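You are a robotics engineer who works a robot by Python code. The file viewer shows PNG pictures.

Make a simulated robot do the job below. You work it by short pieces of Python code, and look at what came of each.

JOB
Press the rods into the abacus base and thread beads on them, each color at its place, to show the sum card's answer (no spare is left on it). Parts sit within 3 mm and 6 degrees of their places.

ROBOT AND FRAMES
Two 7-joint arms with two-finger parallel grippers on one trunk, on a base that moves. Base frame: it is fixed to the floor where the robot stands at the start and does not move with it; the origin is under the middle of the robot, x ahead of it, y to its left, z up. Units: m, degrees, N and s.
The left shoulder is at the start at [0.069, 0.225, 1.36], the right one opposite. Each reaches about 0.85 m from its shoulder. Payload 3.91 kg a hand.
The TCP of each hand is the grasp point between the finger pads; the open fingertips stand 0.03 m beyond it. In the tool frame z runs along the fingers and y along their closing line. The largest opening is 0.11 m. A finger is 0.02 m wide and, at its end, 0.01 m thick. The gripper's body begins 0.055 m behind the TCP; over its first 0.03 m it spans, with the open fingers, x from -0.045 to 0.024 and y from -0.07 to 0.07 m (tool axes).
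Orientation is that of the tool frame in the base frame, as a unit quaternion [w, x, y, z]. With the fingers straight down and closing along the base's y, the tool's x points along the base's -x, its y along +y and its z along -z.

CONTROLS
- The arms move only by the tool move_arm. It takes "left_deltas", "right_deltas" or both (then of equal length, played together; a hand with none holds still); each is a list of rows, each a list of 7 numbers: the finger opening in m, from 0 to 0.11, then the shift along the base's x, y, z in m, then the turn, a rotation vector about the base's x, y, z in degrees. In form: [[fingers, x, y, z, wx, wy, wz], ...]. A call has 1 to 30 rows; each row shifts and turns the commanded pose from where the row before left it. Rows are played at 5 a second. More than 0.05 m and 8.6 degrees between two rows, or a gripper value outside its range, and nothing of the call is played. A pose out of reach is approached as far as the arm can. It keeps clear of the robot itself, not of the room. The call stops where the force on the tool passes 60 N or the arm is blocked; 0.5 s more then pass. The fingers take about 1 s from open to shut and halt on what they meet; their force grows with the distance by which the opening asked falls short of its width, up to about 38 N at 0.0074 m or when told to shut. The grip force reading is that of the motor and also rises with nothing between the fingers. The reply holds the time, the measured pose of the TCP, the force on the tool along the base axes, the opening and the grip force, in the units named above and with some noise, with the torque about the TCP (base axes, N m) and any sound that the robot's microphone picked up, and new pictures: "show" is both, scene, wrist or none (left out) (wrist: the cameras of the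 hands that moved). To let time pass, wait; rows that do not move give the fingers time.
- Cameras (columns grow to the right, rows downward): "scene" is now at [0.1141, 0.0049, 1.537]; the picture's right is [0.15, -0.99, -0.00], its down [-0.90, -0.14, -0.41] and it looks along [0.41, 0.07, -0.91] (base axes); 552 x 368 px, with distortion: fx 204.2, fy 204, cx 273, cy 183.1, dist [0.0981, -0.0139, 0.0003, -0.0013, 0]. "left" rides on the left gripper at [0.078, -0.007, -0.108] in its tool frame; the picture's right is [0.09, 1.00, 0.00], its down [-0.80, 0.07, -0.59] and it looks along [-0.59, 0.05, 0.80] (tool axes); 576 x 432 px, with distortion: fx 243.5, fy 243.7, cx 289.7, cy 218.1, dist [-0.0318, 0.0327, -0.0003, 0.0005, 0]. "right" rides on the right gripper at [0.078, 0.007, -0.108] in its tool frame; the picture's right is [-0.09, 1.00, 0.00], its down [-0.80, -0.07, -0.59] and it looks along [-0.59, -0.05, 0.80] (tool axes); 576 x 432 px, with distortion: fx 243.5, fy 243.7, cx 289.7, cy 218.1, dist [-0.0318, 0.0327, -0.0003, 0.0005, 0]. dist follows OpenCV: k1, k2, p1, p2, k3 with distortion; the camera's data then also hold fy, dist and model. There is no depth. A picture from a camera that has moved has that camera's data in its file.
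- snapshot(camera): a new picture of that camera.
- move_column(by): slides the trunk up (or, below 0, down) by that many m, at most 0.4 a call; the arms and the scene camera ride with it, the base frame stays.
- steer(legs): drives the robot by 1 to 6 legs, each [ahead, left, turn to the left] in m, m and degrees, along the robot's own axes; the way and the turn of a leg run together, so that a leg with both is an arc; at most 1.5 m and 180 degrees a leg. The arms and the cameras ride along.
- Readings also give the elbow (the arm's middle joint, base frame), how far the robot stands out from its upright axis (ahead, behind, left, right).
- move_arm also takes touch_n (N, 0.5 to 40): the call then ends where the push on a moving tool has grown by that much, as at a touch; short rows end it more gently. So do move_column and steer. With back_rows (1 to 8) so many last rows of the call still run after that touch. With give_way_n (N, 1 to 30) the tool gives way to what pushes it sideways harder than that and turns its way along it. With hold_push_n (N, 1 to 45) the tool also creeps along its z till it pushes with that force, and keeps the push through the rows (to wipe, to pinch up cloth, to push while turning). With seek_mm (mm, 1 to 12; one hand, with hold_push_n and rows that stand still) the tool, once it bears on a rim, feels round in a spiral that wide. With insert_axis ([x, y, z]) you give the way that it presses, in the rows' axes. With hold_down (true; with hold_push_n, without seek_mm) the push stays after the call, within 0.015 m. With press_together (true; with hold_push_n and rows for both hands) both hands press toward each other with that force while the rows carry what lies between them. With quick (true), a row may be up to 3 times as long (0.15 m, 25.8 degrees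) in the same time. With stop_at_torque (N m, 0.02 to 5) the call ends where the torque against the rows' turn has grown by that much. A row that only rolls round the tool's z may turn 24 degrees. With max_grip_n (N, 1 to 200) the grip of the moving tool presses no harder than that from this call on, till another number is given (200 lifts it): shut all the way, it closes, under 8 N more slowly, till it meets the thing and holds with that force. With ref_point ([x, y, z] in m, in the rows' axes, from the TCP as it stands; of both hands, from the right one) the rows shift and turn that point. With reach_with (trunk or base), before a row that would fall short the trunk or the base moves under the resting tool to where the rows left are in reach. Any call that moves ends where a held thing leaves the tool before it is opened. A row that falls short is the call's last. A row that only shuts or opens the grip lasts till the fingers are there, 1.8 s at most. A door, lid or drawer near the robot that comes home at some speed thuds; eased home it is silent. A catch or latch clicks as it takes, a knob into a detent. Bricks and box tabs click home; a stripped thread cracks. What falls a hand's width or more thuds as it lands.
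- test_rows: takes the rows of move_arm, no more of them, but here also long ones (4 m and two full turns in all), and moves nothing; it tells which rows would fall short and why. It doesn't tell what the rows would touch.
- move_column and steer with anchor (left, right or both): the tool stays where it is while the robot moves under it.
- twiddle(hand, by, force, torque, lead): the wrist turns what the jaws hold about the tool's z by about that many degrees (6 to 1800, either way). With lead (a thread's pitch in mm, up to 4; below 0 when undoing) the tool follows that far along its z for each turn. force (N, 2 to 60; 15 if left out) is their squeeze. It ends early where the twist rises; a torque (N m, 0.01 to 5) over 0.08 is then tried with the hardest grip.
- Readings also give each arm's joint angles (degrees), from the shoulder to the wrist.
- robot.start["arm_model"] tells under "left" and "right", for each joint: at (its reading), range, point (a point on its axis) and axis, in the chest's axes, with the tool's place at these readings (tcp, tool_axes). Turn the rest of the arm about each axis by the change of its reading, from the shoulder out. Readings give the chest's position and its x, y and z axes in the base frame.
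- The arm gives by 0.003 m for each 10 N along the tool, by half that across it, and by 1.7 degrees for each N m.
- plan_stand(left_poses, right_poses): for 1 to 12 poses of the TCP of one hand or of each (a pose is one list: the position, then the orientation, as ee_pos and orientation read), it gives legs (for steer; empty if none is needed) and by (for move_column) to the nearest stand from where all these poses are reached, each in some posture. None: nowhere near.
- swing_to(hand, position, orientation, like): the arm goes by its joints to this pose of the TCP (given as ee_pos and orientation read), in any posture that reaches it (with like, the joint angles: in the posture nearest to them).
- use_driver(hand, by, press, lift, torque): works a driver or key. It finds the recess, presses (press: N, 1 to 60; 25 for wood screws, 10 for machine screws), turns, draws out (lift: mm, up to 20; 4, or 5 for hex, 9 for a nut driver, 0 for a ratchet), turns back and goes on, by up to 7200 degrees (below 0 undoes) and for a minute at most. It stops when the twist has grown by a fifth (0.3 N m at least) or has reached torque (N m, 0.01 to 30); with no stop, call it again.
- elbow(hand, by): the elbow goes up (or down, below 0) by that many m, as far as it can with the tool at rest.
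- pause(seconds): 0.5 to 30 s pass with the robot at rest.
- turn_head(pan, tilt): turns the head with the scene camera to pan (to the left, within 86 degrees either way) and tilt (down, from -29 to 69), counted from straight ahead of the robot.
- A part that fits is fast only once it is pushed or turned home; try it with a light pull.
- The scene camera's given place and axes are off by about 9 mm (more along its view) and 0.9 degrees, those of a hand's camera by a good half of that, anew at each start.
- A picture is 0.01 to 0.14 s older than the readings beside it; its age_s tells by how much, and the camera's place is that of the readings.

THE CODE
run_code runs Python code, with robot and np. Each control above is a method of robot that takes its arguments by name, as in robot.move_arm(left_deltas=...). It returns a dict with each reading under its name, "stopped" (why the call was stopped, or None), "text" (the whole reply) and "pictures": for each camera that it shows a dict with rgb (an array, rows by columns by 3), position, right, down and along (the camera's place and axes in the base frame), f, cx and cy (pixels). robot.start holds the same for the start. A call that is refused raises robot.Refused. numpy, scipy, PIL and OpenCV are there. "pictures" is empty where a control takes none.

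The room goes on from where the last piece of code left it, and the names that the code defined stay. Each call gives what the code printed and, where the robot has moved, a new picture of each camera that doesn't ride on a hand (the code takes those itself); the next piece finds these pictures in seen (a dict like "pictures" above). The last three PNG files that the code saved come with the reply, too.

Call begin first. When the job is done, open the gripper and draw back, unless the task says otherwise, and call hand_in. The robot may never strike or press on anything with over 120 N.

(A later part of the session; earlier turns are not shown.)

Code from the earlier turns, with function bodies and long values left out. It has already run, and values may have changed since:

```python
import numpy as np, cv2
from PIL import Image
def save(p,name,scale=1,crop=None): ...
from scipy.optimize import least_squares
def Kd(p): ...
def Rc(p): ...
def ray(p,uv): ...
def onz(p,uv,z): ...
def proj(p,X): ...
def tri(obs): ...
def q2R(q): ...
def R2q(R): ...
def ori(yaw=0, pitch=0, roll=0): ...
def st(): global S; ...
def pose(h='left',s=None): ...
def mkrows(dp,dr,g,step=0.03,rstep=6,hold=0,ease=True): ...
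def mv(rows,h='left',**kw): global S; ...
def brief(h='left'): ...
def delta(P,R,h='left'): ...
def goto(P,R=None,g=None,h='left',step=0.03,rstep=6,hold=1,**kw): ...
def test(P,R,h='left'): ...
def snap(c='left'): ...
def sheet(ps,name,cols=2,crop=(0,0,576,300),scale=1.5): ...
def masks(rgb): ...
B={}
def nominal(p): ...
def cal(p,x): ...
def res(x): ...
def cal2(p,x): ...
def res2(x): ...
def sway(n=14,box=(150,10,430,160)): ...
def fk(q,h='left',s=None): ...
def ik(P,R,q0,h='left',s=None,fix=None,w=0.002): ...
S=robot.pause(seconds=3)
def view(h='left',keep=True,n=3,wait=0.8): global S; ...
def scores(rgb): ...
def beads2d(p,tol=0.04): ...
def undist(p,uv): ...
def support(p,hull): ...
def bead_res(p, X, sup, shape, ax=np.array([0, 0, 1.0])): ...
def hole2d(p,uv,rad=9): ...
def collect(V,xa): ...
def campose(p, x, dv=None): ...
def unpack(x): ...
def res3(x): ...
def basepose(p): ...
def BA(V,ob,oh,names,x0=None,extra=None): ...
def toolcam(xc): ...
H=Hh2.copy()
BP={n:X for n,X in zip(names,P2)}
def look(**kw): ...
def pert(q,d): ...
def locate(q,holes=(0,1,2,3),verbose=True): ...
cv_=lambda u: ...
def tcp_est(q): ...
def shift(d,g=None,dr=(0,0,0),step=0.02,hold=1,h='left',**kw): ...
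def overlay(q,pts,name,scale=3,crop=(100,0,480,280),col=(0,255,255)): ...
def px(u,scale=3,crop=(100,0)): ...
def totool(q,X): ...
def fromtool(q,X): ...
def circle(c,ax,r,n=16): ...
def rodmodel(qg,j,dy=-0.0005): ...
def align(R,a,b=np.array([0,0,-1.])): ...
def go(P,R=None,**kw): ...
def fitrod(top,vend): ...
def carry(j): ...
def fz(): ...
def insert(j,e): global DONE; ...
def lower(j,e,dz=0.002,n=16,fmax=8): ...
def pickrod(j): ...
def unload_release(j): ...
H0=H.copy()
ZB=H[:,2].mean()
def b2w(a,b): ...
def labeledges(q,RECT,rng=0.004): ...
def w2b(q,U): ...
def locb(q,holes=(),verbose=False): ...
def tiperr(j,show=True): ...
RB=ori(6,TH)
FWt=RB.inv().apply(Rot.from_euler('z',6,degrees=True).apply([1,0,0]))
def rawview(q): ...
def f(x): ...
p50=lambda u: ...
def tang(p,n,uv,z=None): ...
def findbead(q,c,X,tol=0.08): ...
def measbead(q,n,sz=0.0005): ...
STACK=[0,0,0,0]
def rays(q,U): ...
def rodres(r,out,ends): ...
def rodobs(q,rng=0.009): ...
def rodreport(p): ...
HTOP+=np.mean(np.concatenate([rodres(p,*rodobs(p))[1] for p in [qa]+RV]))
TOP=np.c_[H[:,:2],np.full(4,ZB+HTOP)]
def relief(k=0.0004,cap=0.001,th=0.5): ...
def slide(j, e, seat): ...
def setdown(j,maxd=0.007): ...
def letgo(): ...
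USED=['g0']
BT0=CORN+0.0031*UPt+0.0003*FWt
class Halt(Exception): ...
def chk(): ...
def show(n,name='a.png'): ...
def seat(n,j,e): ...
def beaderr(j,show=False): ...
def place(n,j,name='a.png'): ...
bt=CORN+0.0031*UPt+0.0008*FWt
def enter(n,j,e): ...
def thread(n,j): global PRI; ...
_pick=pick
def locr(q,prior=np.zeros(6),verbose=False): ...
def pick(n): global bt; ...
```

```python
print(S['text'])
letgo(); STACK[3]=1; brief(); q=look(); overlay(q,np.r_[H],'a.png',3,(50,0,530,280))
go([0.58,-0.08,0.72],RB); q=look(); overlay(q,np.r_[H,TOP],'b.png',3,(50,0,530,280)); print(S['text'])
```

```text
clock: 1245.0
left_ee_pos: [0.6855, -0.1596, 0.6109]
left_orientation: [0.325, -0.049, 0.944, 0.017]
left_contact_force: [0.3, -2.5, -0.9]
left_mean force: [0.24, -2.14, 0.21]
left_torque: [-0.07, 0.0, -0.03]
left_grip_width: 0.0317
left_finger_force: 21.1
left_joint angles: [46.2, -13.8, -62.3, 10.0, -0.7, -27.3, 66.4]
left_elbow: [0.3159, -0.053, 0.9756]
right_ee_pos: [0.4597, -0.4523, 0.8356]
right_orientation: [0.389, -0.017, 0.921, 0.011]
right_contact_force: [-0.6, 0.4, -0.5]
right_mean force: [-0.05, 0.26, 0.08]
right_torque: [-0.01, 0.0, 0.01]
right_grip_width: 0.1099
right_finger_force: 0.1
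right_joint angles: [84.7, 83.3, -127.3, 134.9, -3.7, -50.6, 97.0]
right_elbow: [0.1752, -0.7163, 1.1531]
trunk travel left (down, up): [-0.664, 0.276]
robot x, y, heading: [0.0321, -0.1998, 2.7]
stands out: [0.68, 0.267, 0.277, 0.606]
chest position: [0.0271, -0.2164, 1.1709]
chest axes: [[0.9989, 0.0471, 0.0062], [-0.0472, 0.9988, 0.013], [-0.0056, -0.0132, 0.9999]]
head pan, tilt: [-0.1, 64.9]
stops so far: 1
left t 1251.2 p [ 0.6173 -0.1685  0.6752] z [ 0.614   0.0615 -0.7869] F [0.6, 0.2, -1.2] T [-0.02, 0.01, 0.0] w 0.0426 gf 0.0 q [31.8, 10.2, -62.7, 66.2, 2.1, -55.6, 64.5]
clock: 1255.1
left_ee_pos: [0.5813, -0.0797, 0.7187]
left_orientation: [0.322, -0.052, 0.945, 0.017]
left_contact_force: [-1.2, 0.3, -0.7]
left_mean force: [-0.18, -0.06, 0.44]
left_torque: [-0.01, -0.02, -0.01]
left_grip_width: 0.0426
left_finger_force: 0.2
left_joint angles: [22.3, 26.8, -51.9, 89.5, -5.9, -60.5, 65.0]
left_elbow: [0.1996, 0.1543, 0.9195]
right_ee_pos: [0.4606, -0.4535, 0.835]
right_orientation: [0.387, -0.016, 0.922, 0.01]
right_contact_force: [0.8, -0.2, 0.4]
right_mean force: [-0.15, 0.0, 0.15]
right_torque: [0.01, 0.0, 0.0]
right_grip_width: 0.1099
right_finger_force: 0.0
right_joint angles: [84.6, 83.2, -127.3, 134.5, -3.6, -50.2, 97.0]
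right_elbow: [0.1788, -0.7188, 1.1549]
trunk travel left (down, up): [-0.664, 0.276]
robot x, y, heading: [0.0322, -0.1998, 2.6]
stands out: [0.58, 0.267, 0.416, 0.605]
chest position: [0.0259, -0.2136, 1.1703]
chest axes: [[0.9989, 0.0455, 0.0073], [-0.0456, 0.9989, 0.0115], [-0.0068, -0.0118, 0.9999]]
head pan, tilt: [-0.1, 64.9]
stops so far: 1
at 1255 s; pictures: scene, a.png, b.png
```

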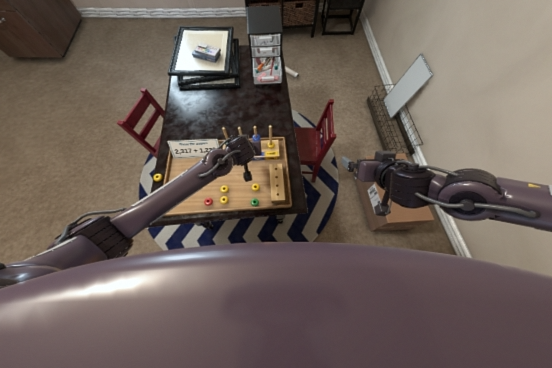

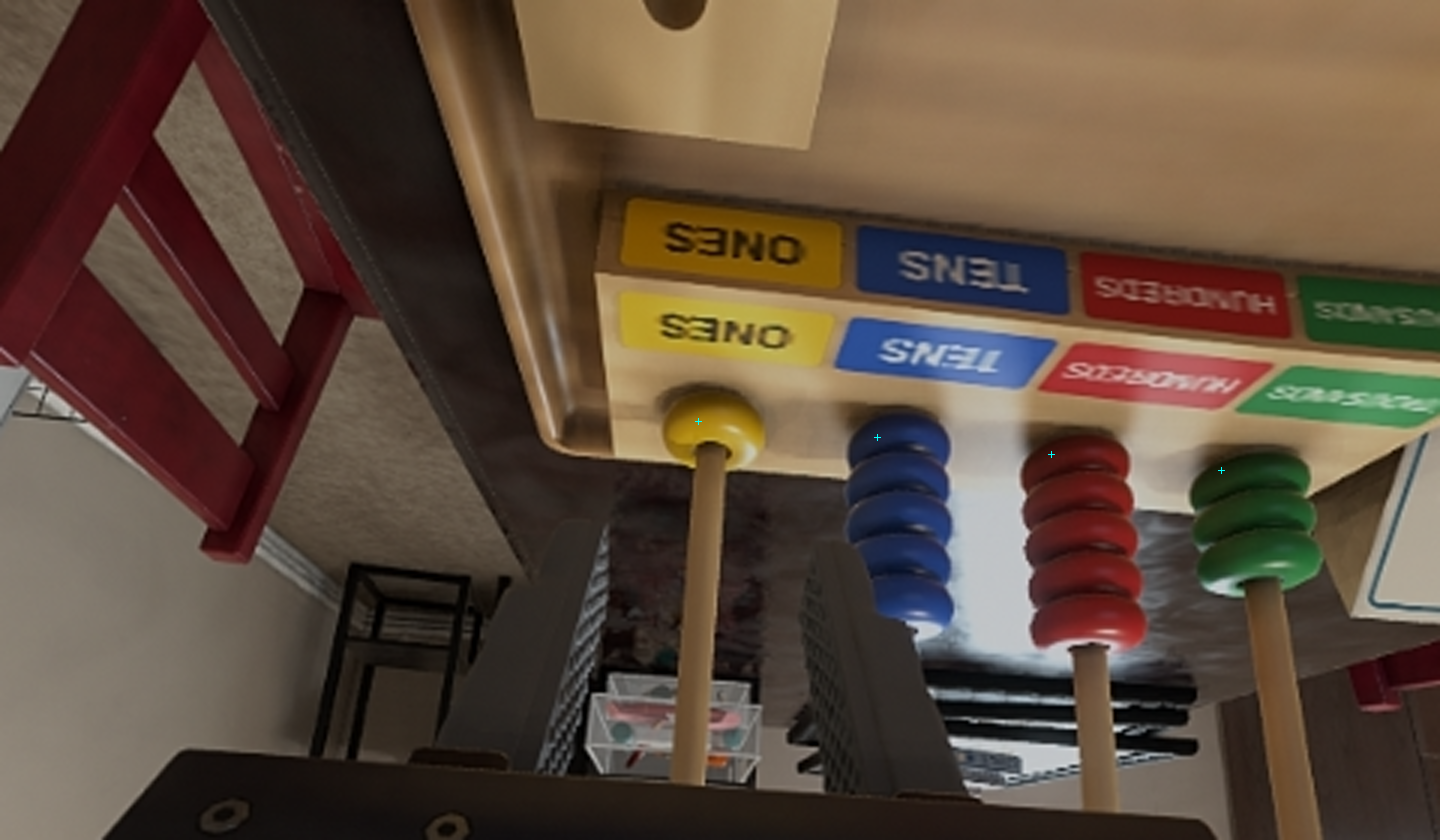

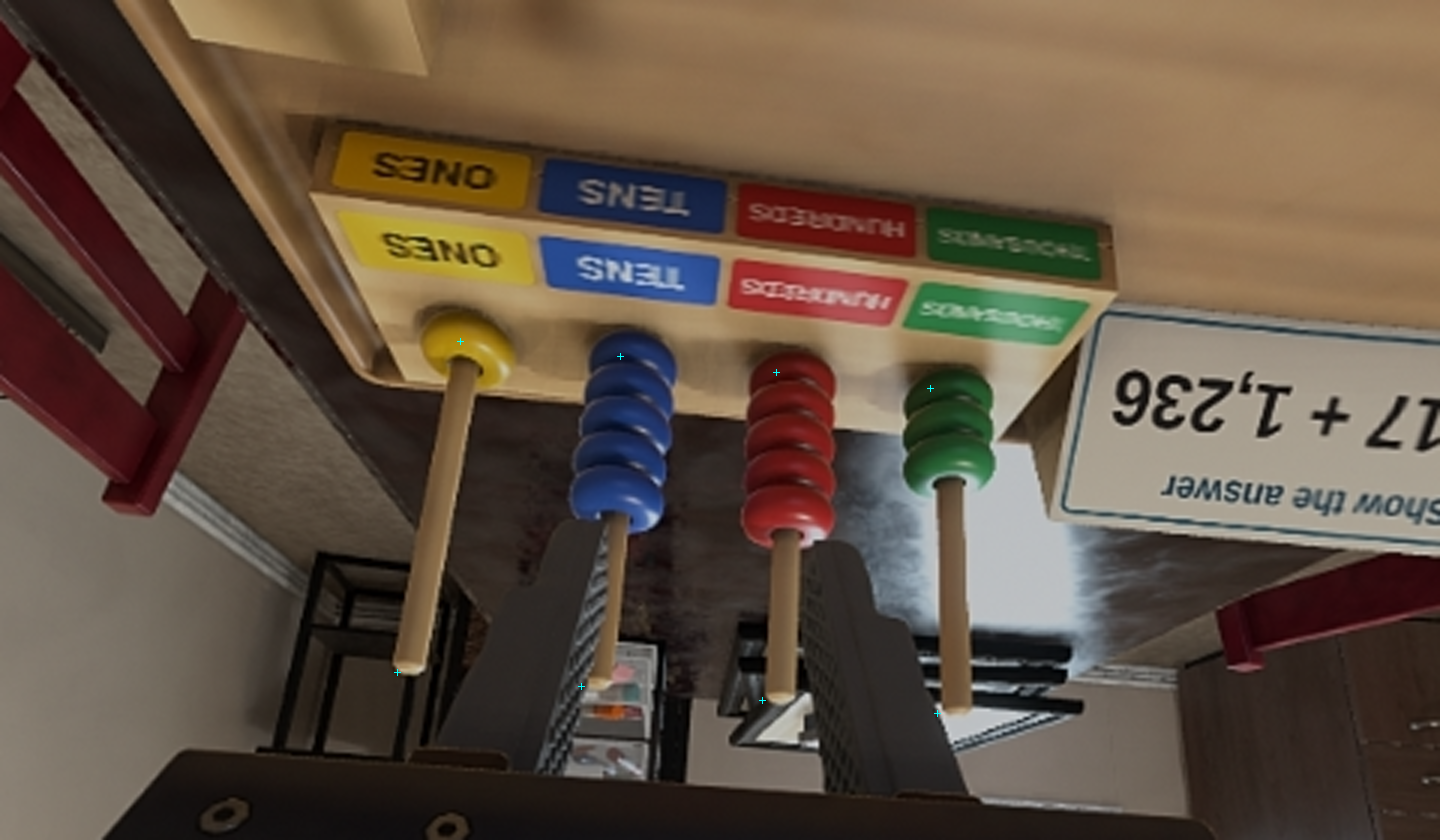

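```python
go([0.52,0.0,0.77],RB)
S=robot.steer(legs=[[0.0,0.0,-12]]); print(S['stopped'],S['robot x, y, heading'])
S=robot.move_column(by=-0.035); print(S['stopped'],S['chest position']); st(); brief()
for nm,X in [('seat',H[3]+[0,0,0.02]),('top',TOP[3]+[0,0,0.024]),('look',TOP[3]+[-0.088,-0.009,0.024]),('y0',BP['y0']),('y2',BP['y2']),('y2up',BP['y2']+[0,0,0.09])]:
    qq,er=ik(X-RB.apply(BT0),RB,np.array(S['left_joint angles'])); print(nm,np.round(qq),round(er,2))
go([0.58,-0.08,0.72],RB); q=look(); brief()
r=locb(pert(q,np.array([0.003,-0.004,0,0,0,0])),verbose=True); r=locb(r,verbose=True); overlay(r,np.r_[H,TOP],'a.png',3,(50,0,530,280))
```

```text
None [0.0319, -0.2051, -9.0]
None [0.0162, -0.217, 1.1355]
left t 1260.5 p [ 0.5466 -0.1011  0.7352] z [ 0.6151 -0.066  -0.7857] F [-0.4, -0.5, -0.5] T [0.01, 0.01, -0.01] w 0.0426 gf 0.1 q [5.9, 41.1, -33.4, 110.6, -19.7, -60.6, 70.5]
seat [ 36.  12. -53.  49.  -2. -46.  67.] 0.0
top [ 34.  19. -40.  76. -15. -66.  68.] 0.0
look [ 25.  26. -45.  95. -12. -74.  73.] 0.0
y0 [ 12.  36. -68.  88.  22. -53.  68.] 0.0
y2 [ -6.  49. -47.  94.  14. -40.  68.] 0.0
y2up [-10.  61. -39. 112.   5. -50.  77.] 0.0
left t 1262.9 p [ 0.5805 -0.0812  0.7219] z [ 0.6106  0.0594 -0.7897] F [0.1, 0.3, -0.3] T [0.02, -0.01, 0.0] w 0.0426 gf 0.0 q [9.7, 37.3, -34.6, 102.8, -13.2, -65.0, 71.7]
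locb 72 0 [ 2.4512 -4.0066 -1.6178 -0.2161  0.5599 15.7718] 0.71
locb 72 0 [ 0.1356 -0.0784 -0.0631  0.1502  0.1624  0.3107] 0.59
at 1263 s; pictures: scene, a.png
```

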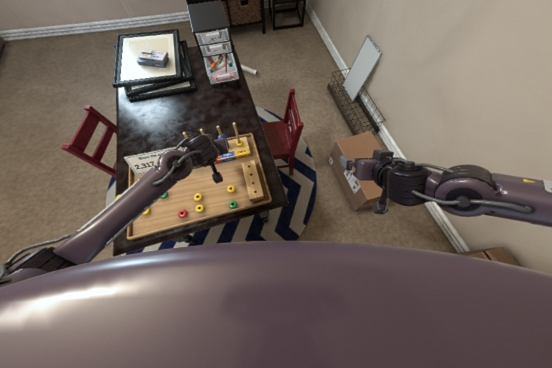

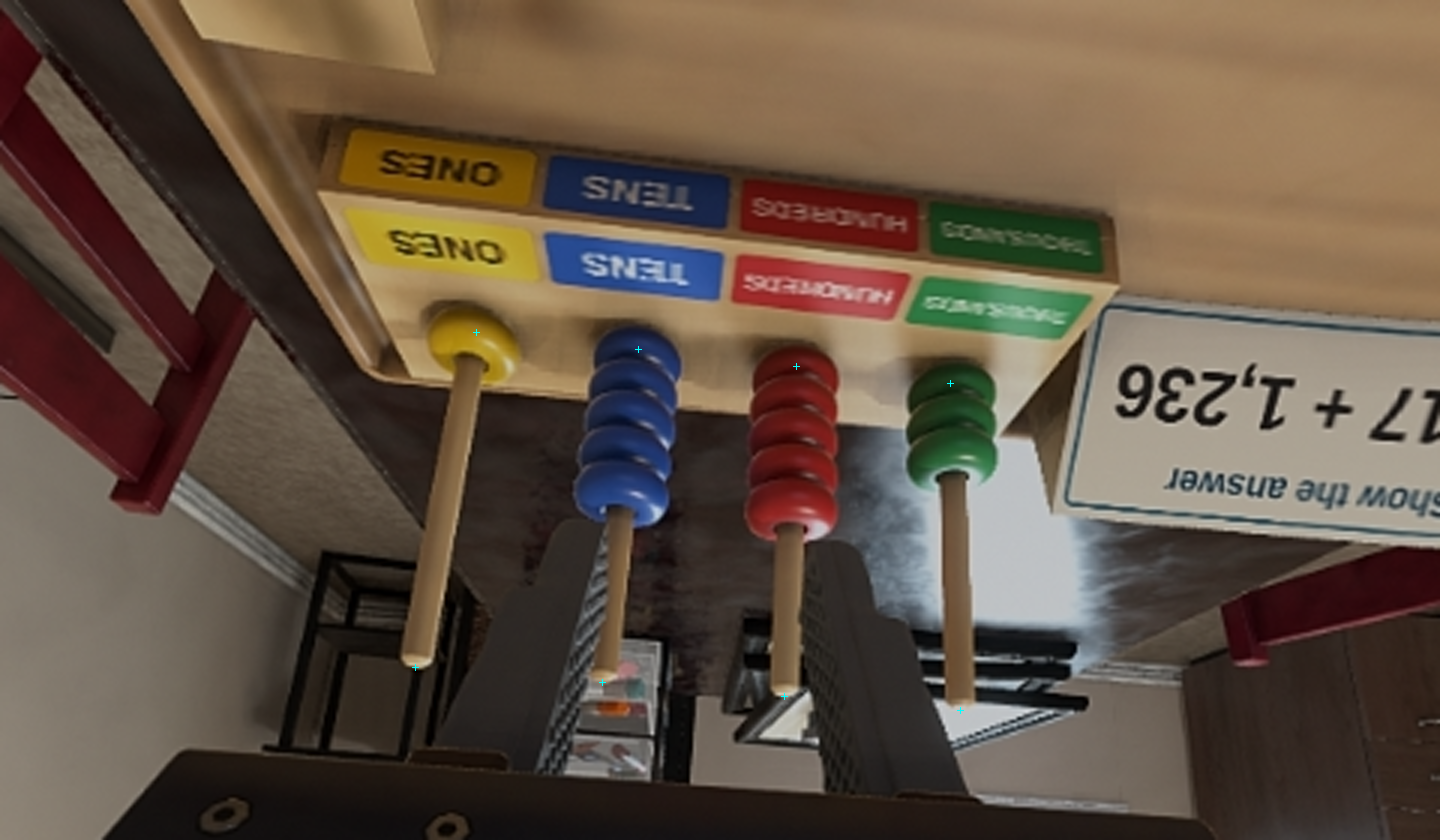

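```python
T_=Rc(q)@Rc(r).T; Hn=(H-r['position'])@T_.T+q['position']; Hn[:,2]=ZB; print((Hn-H0)*1000)
H=Hn; OB=H.mean(0); ub=H[3]-H[0]; ub[2]=0; ub/=np.linalg.norm(ub); wb=np.cross([0,0,1],ub); TOP=np.c_[H[:,:2],np.full(4,ZB+HTOP)]; PRI=np.zeros(6)
print(np.degrees(np.arctan2(wb[1],wb[0]))); locb(q,verbose=True)
_shift=shift
def shift(*a,**k):
    s=_shift(*a,**k)
    if 'out of reach' in s['text']: raise Halt('out of reach')
    return s
def pick(n):
    global bt
    _pick(n); bt=bt+0.0008*FWt
place('y0',3,'a.png'); print(STACK); brief()
```

```text
[[-3.4639  4.4118  0.027 ]
 [-4.4519  4.3171  0.0072]
 [-5.4376  4.222   0.0197]
 [-6.4221  4.125  -0.0539]]
5.077466359042381
locb 71 0 [ 0.0566 -0.0778 -1.6195  0.0416  0.6972  0.2718] 0.61
y0 seen at [-0.3  0.3 -0. ] q [15.8, 43.6, -69.9, 100.9, 17.8, -61.3, 73.9]
STOP: stopped in row 9 (left hand): the force on the tool changed by as much as was asked; the commanded pose now lies on the row's line, as far along as the tool got
  held 0.0341 22.1 fw 0.9 F at grip [ 0.17 -0.28  0.44] corner z 0.5401
  base [ 0.7 -0.6 -1.4 -0.1  0.4 -2.1]
  on rod [  0.3  -0.  -11. ] [0.   0.17 0.31]
  seated at 18.8 expected 20.0 [-0.05 -0.18 -0.09]
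[3, 5, 5, 2]
left t 1319.3 p [ 0.619  -0.1658  0.677 ] z [ 0.6095  0.0531 -0.791 ] F [-0.4, 0.5, 0.0] T [0.01, 0.01, 0.01] w 0.0422 gf 0.0 q [18.6, 19.8, -43.5, 83.1, 8.2, -62.5, 52.3]
at 1319 s; pictures: scene, a.png
```

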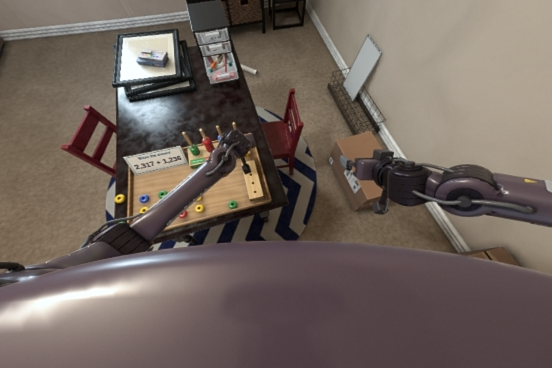

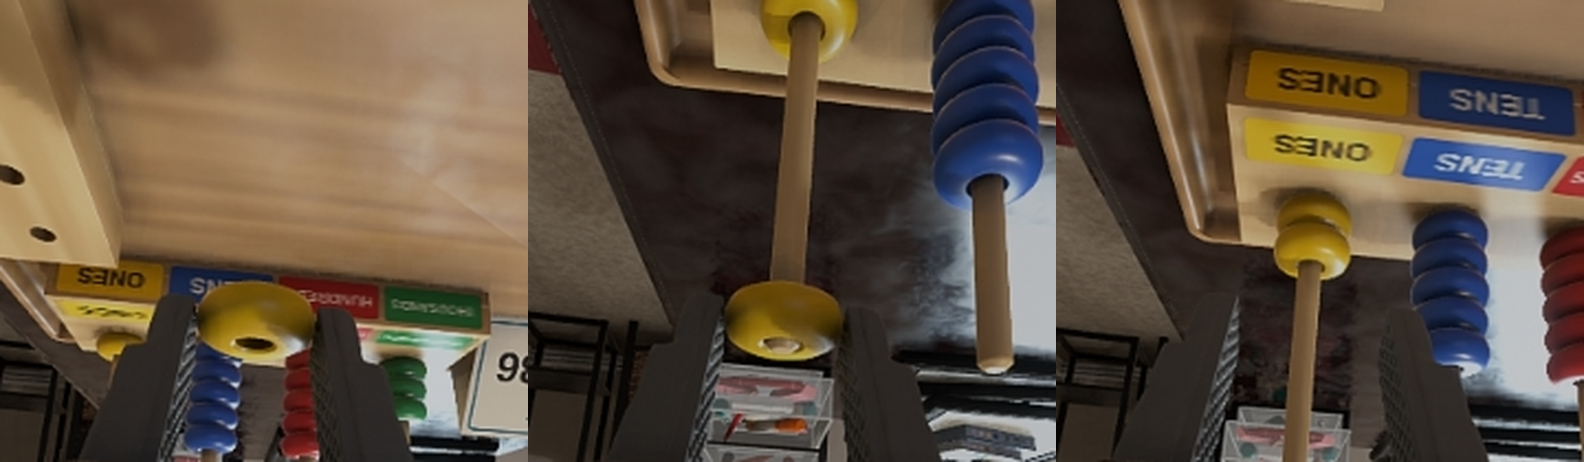

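```python
def pick(n):
    global bt
    _pick(n); bt=bt+0.0004*FWt
ok=place('y2',3,'a.png'); print(STACK); brief()
if ok:
    go([0.575,-0.07,0.68],ori(5,45),g=0.042); mv([[0.11,0,0,0,0,0,0]]*2); go([0.575,-0.07,0.70],ori(5,38))
    f1=look(); save(f1,'b.png',3,(50,0,530,280))
    Image.open('b.png').rotate(180).save('b.png')
```

```text
y2 seen at [0.2 0.4 0.1] q [-15.9, 50.8, -32.1, 106.4, 7.7, -46.4, 65.1]
STOP: stopped in row 6 (left hand): the force on the tool changed by as much as was asked; the commanded pose now lies on the row's line, as far along as the tool got
  held 0.0342 22.2 fw -0.1 F at grip [ 0.17  0.02 -0.31] corner z 0.5406
  base [ 0.6 -0.8 -1.5 -0.2  0.4 -0.1]
  on rod [-0.4  0.3 -9.2] [-0.1   0.2   0.11]
  slide [ -0.    0.7 -94.9] [ 0.19 -1.66  0.49]
  seated at 33.6 expected 34.0 [-0.16 -0.08 -0.05]
[3, 5, 5, 3]
left t 1377.6 p [ 0.6181 -0.1689  0.6933] z [ 0.6077  0.0543 -0.7923] F [0.2, 0.1, 0.5] T [0.03, -0.01, -0.01] w 0.0423 gf 0.1 q [16.9, 17.5, -40.1, 85.6, 12.7, -64.8, 45.0]
at 1385 s; pictures: scene, a.png, b.png
```

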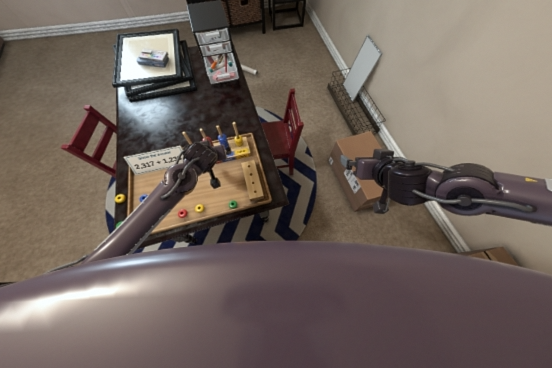

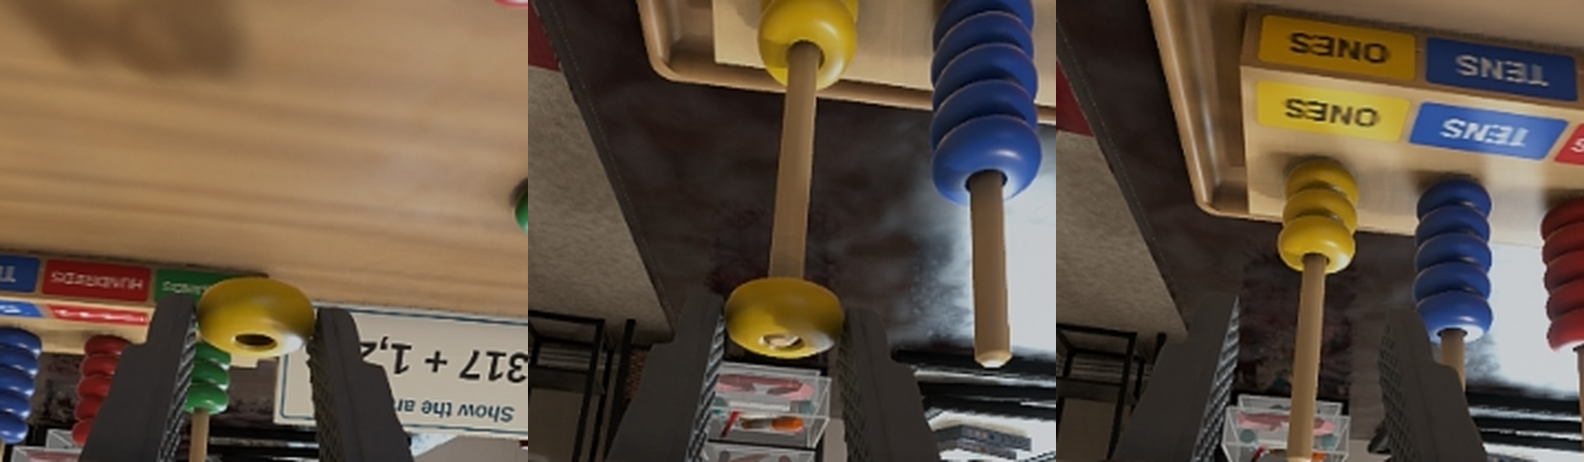

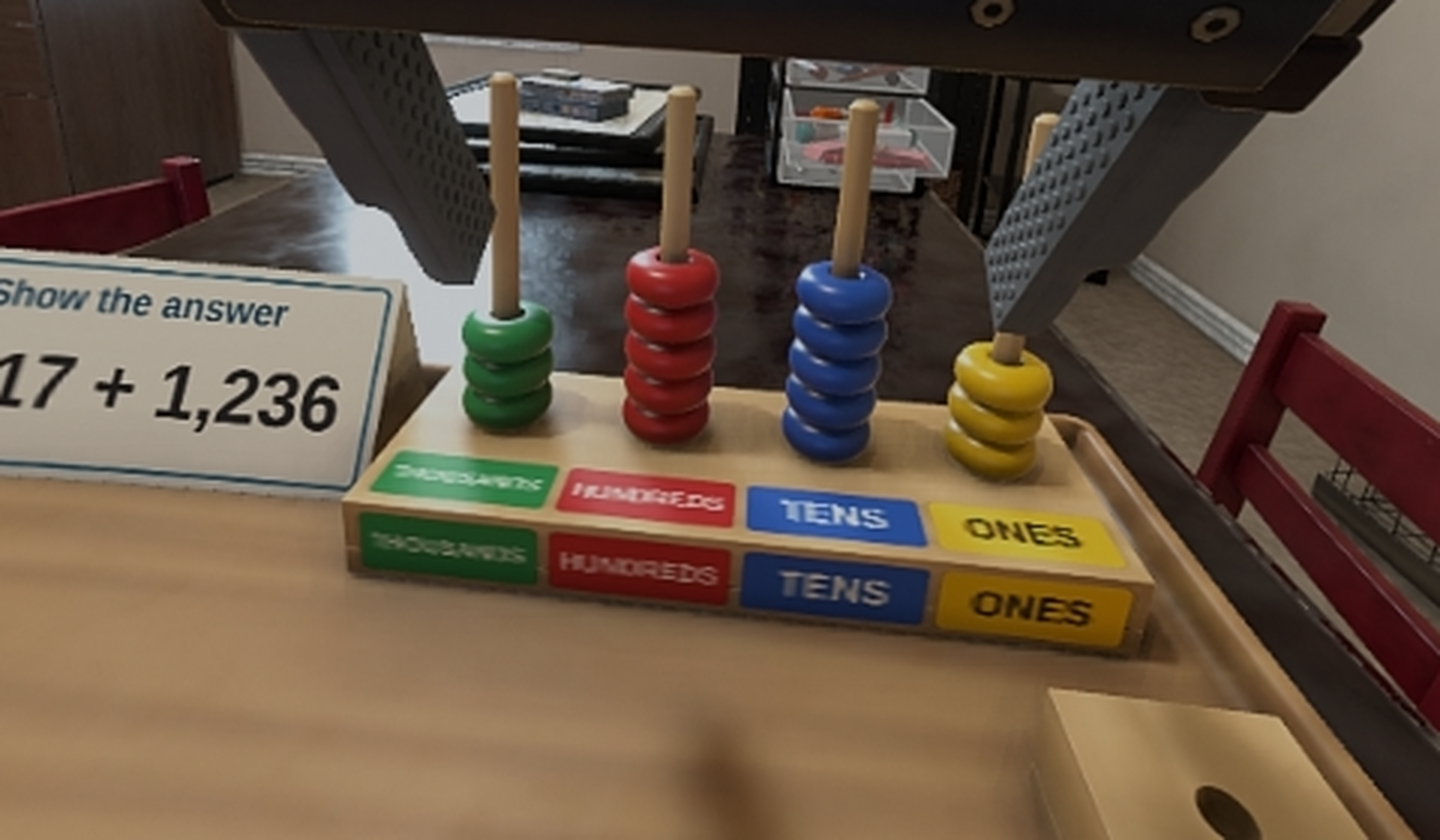

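```python
for P_,yaw,pit in [([0.62,-0.13,0.765],20,22),([0.64,-0.01,0.765],-25,18)]:
    go(P_,ori(yaw,pit)); r=locb(look(),verbose=True); rodreport(r)
    if yaw>0: overlay(r,TOP,'a.png',3,(50,0,530,280))
r=locb(f1); 
pts=[H[j]+[0,0,0.007+0.014*k]+s*0.0172*ub for j in range(4) for k in range(STACK[j]) for s in(-1,1)]
overlay(r,np.r_[pts,TOP],'b.png',5,(160,100,420,270))
go([0.47,0.05,0.80],ori(0,12)); q=look(); brief()
for c,uv,e_,k in beads2d(q):
    X=onz(q,uv,0.546)
    if X[0]<0.62:
        n=min((n for n in B if n[0]==c),key=lambda n:np.linalg.norm(B[n]-X)); print(n,n in USED,np.round((X-BP.get(n,B[n]))[:2]*1000,1))
save(q,'c.png',2.5,(0,0,576,280))
go([0.40,0.10,0.86],ori(0,40)); brief()
```

```text
locb 71 0 [ 1.5844 -0.7285 -0.3568 -0.1966  0.052  -0.6295] 0.41
rod0 n2 -0.08 sd0.03 w10.3 | rod2 n8 -0.58 sd0.09 w10.3 | rod3 n14 -0.42 sd0.08 w10.3 [2, 3] [-0.1717 -0.2114]
locb 63 0 [ 0.5554 -0.1277 -0.1432  0.3117  0.025  -0.5638] 0.46
rod0 n13 0.18 sd0.08 w10.2 | rod1 n8 0.29 sd0.09 w10.3 | rod2 n11 0.35 sd0.10 w10.0 [0, 1] [0.0139 0.0319]
  ! left hand out of reach, approached as far as the arm can: row 6 (row 6: the arm would meet the robot's body; short by 0.026 m and 4.0 degrees)
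left t 1396.5 p [0.5305 0.0295 0.7881] z [ 0.2412 -0.0469 -0.9693] F [0.0, -0.9, -0.5] T [-0.02, -0.01, 0.0] w 0.1092 gf 0.0 q [3.3, 9.5, 1.4, 109.7, 49.4, -104.5, -48.0]
g2 False [-1.2  1.1]
b3 False [-1.9  0.9]
  ! left hand out of reach, approached as far as the arm can: row 6 (row 6: joint 4, 5 at its end (1 is at the shoulder); short by 0.014 m and 2.0 degrees)
left t 1398.7 p [0.4215 0.0888 0.8497] z [ 0.581  -0.0092 -0.8139] F [1.2, 0.3, 0.6] T [0.01, -0.02, 0.01] w 0.1092 gf 0.0 q [-14.6, -1.0, 13.2, 139.7, 83.0, -95.4, -85.8]
at 1399 s; pictures: scene, a.png, b.png, c.png
```

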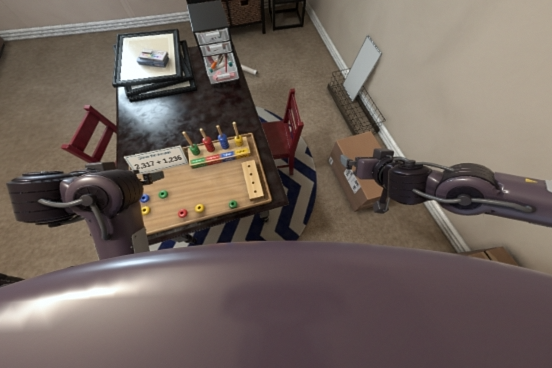

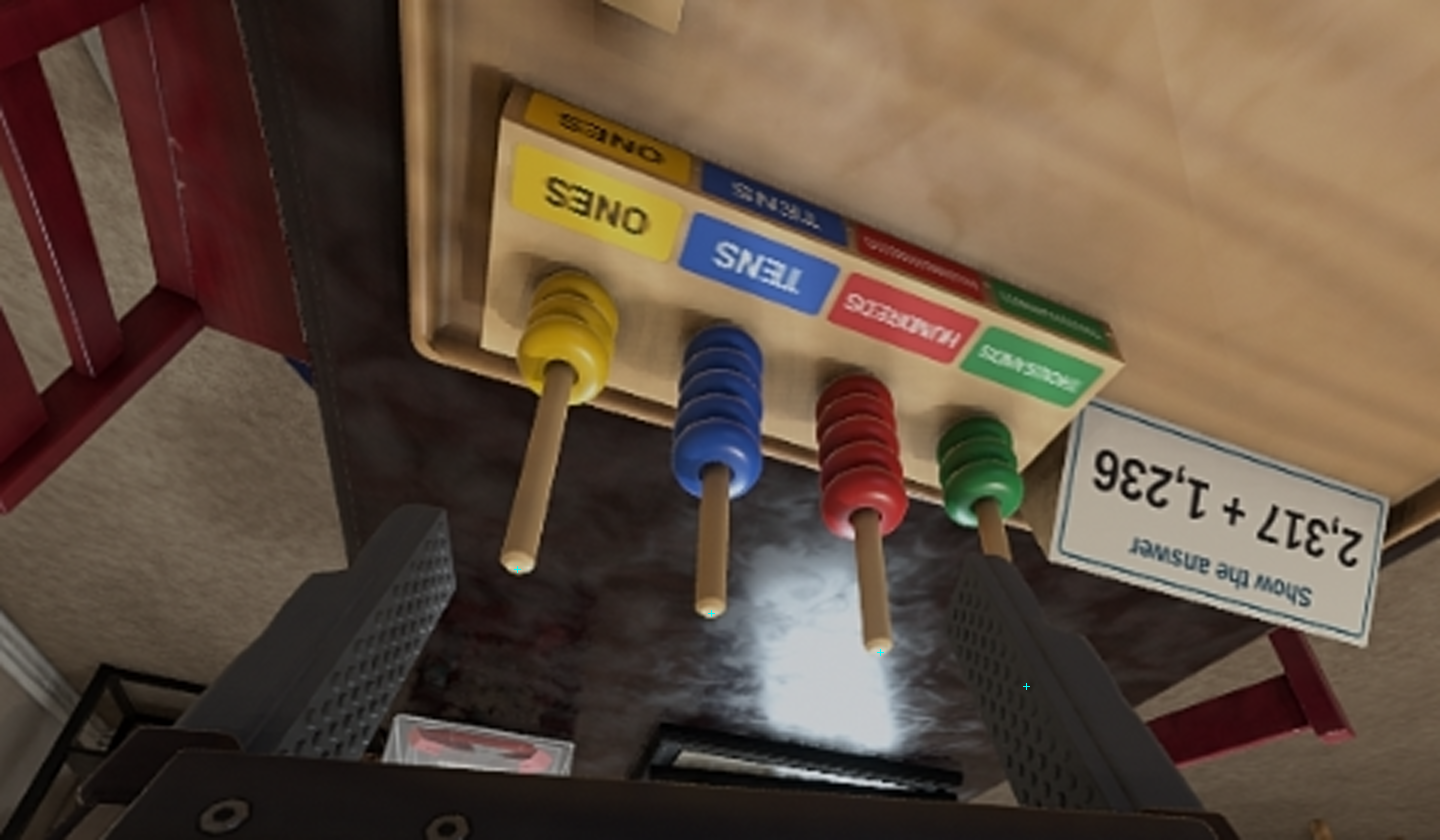

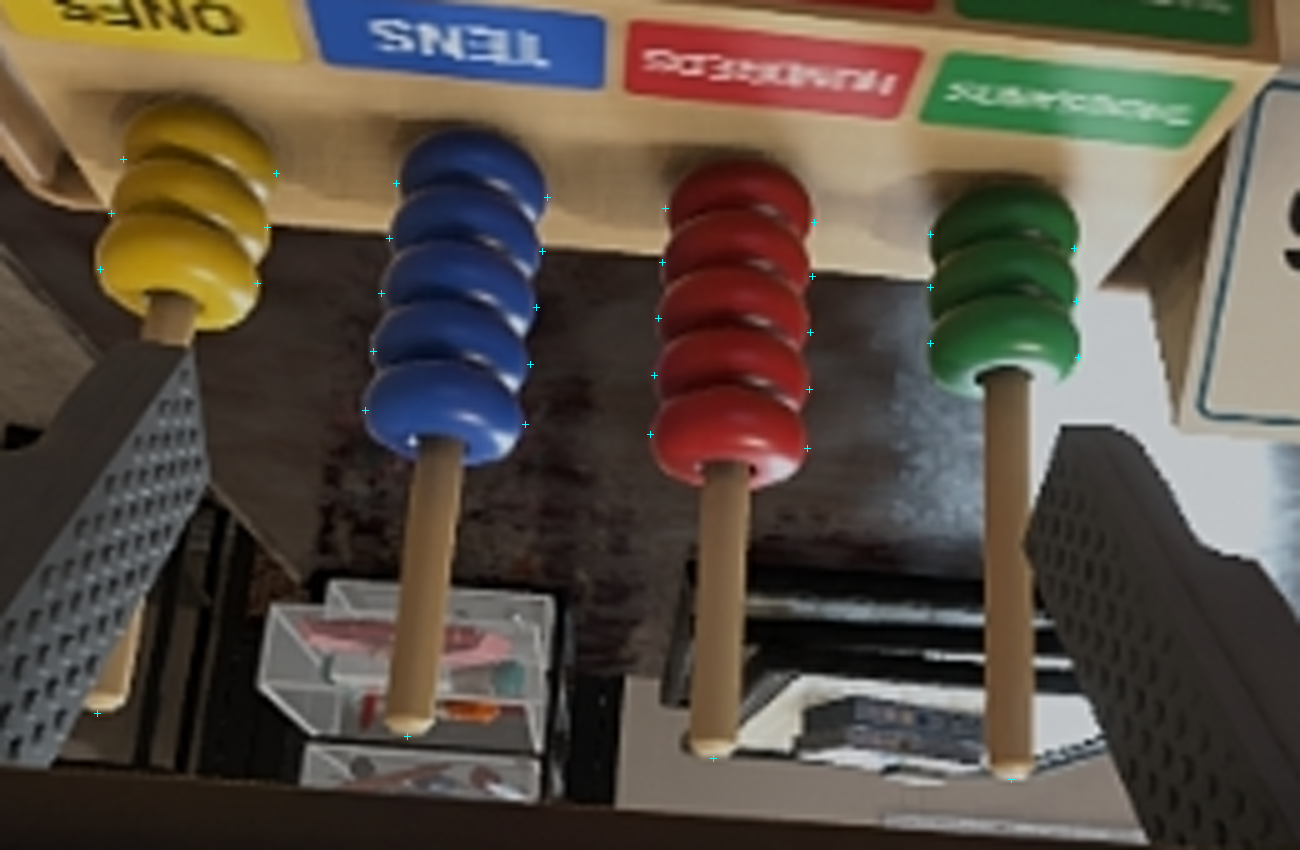

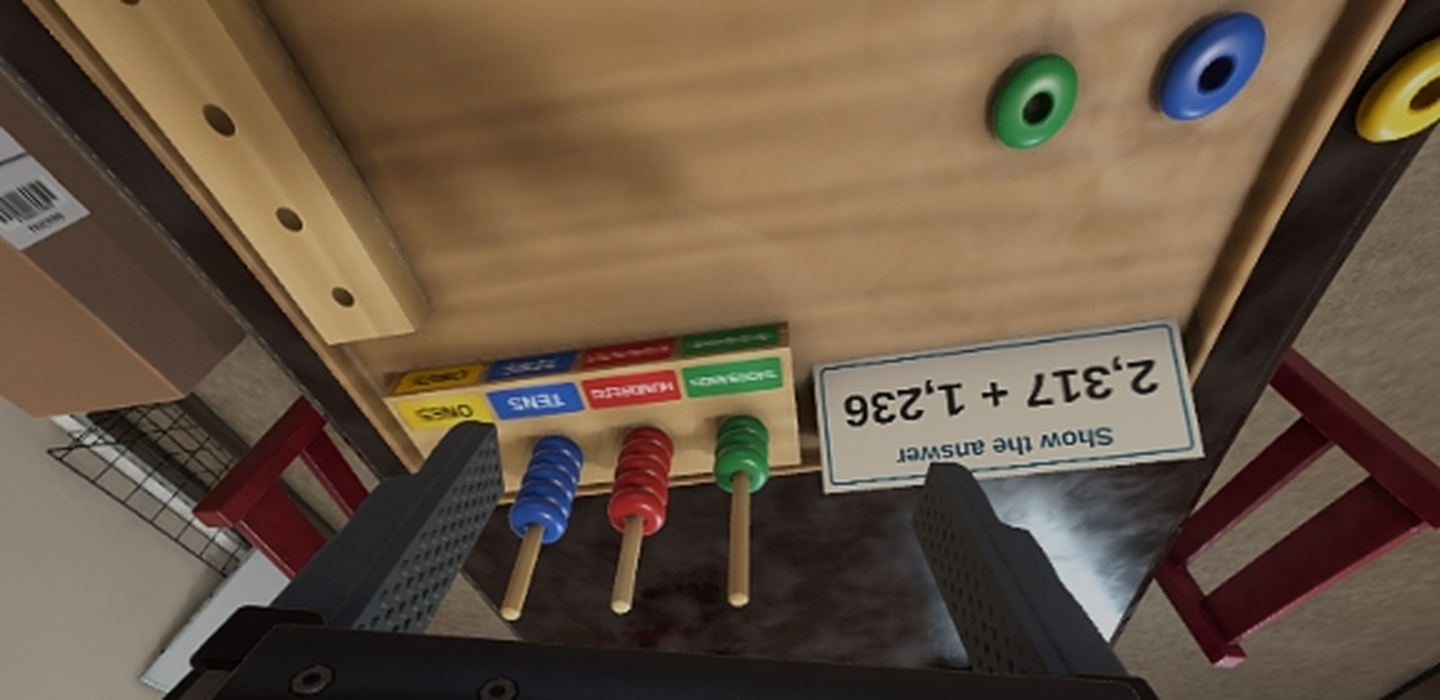

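```python
S=robot.move_column(by=0.12); print(S['stopped']); S=robot.pause(seconds=3); brief(); brief('right')
p=snap('scene'); save(p,'a.png',6,(95,110,295,250))
```

```text
None
left t 1403.7 p [0.4217 0.0881 0.9688] z [ 0.581  -0.0092 -0.8139] F [0.2, -0.4, -0.4] T [-0.02, 0.01, -0.01] w 0.1092 gf 0.1 q [-14.3, -0.4, 13.3, 139.3, 83.2, -95.9, -85.6]
right t 1403.7 p [ 0.4001 -0.5348  0.9214] z [ 0.7071 -0.1182 -0.6971] F [0.2, 0.2, 0.6] T [-0.02, -0.01, 0.03] w 0.1099 gf 0.0 q [77.8, 81.8, -118.1, 133.8, -7.8, -51.3, 99.8]
at 1404 s; pictures: scene, a.png
```

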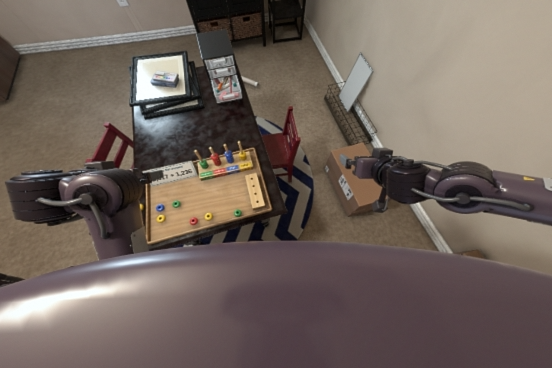

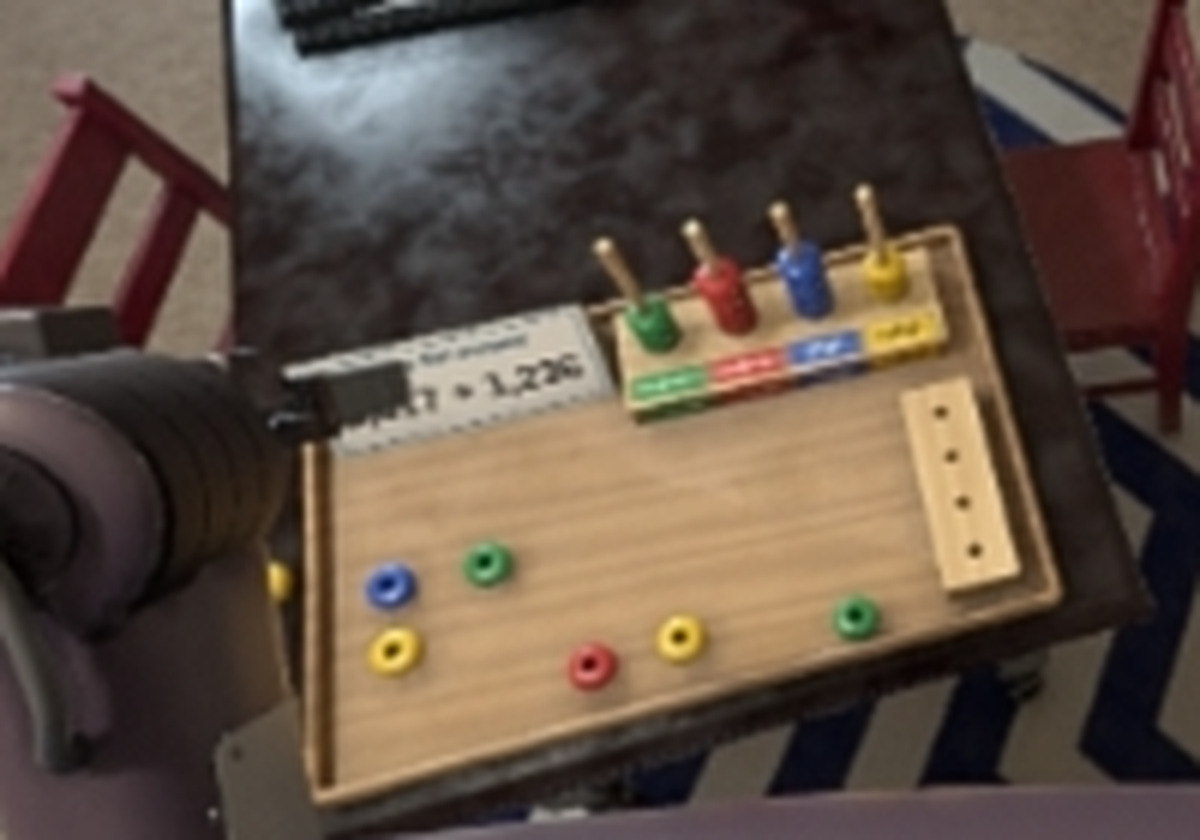

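Request:
hand_in()

```text
Handed in.
```

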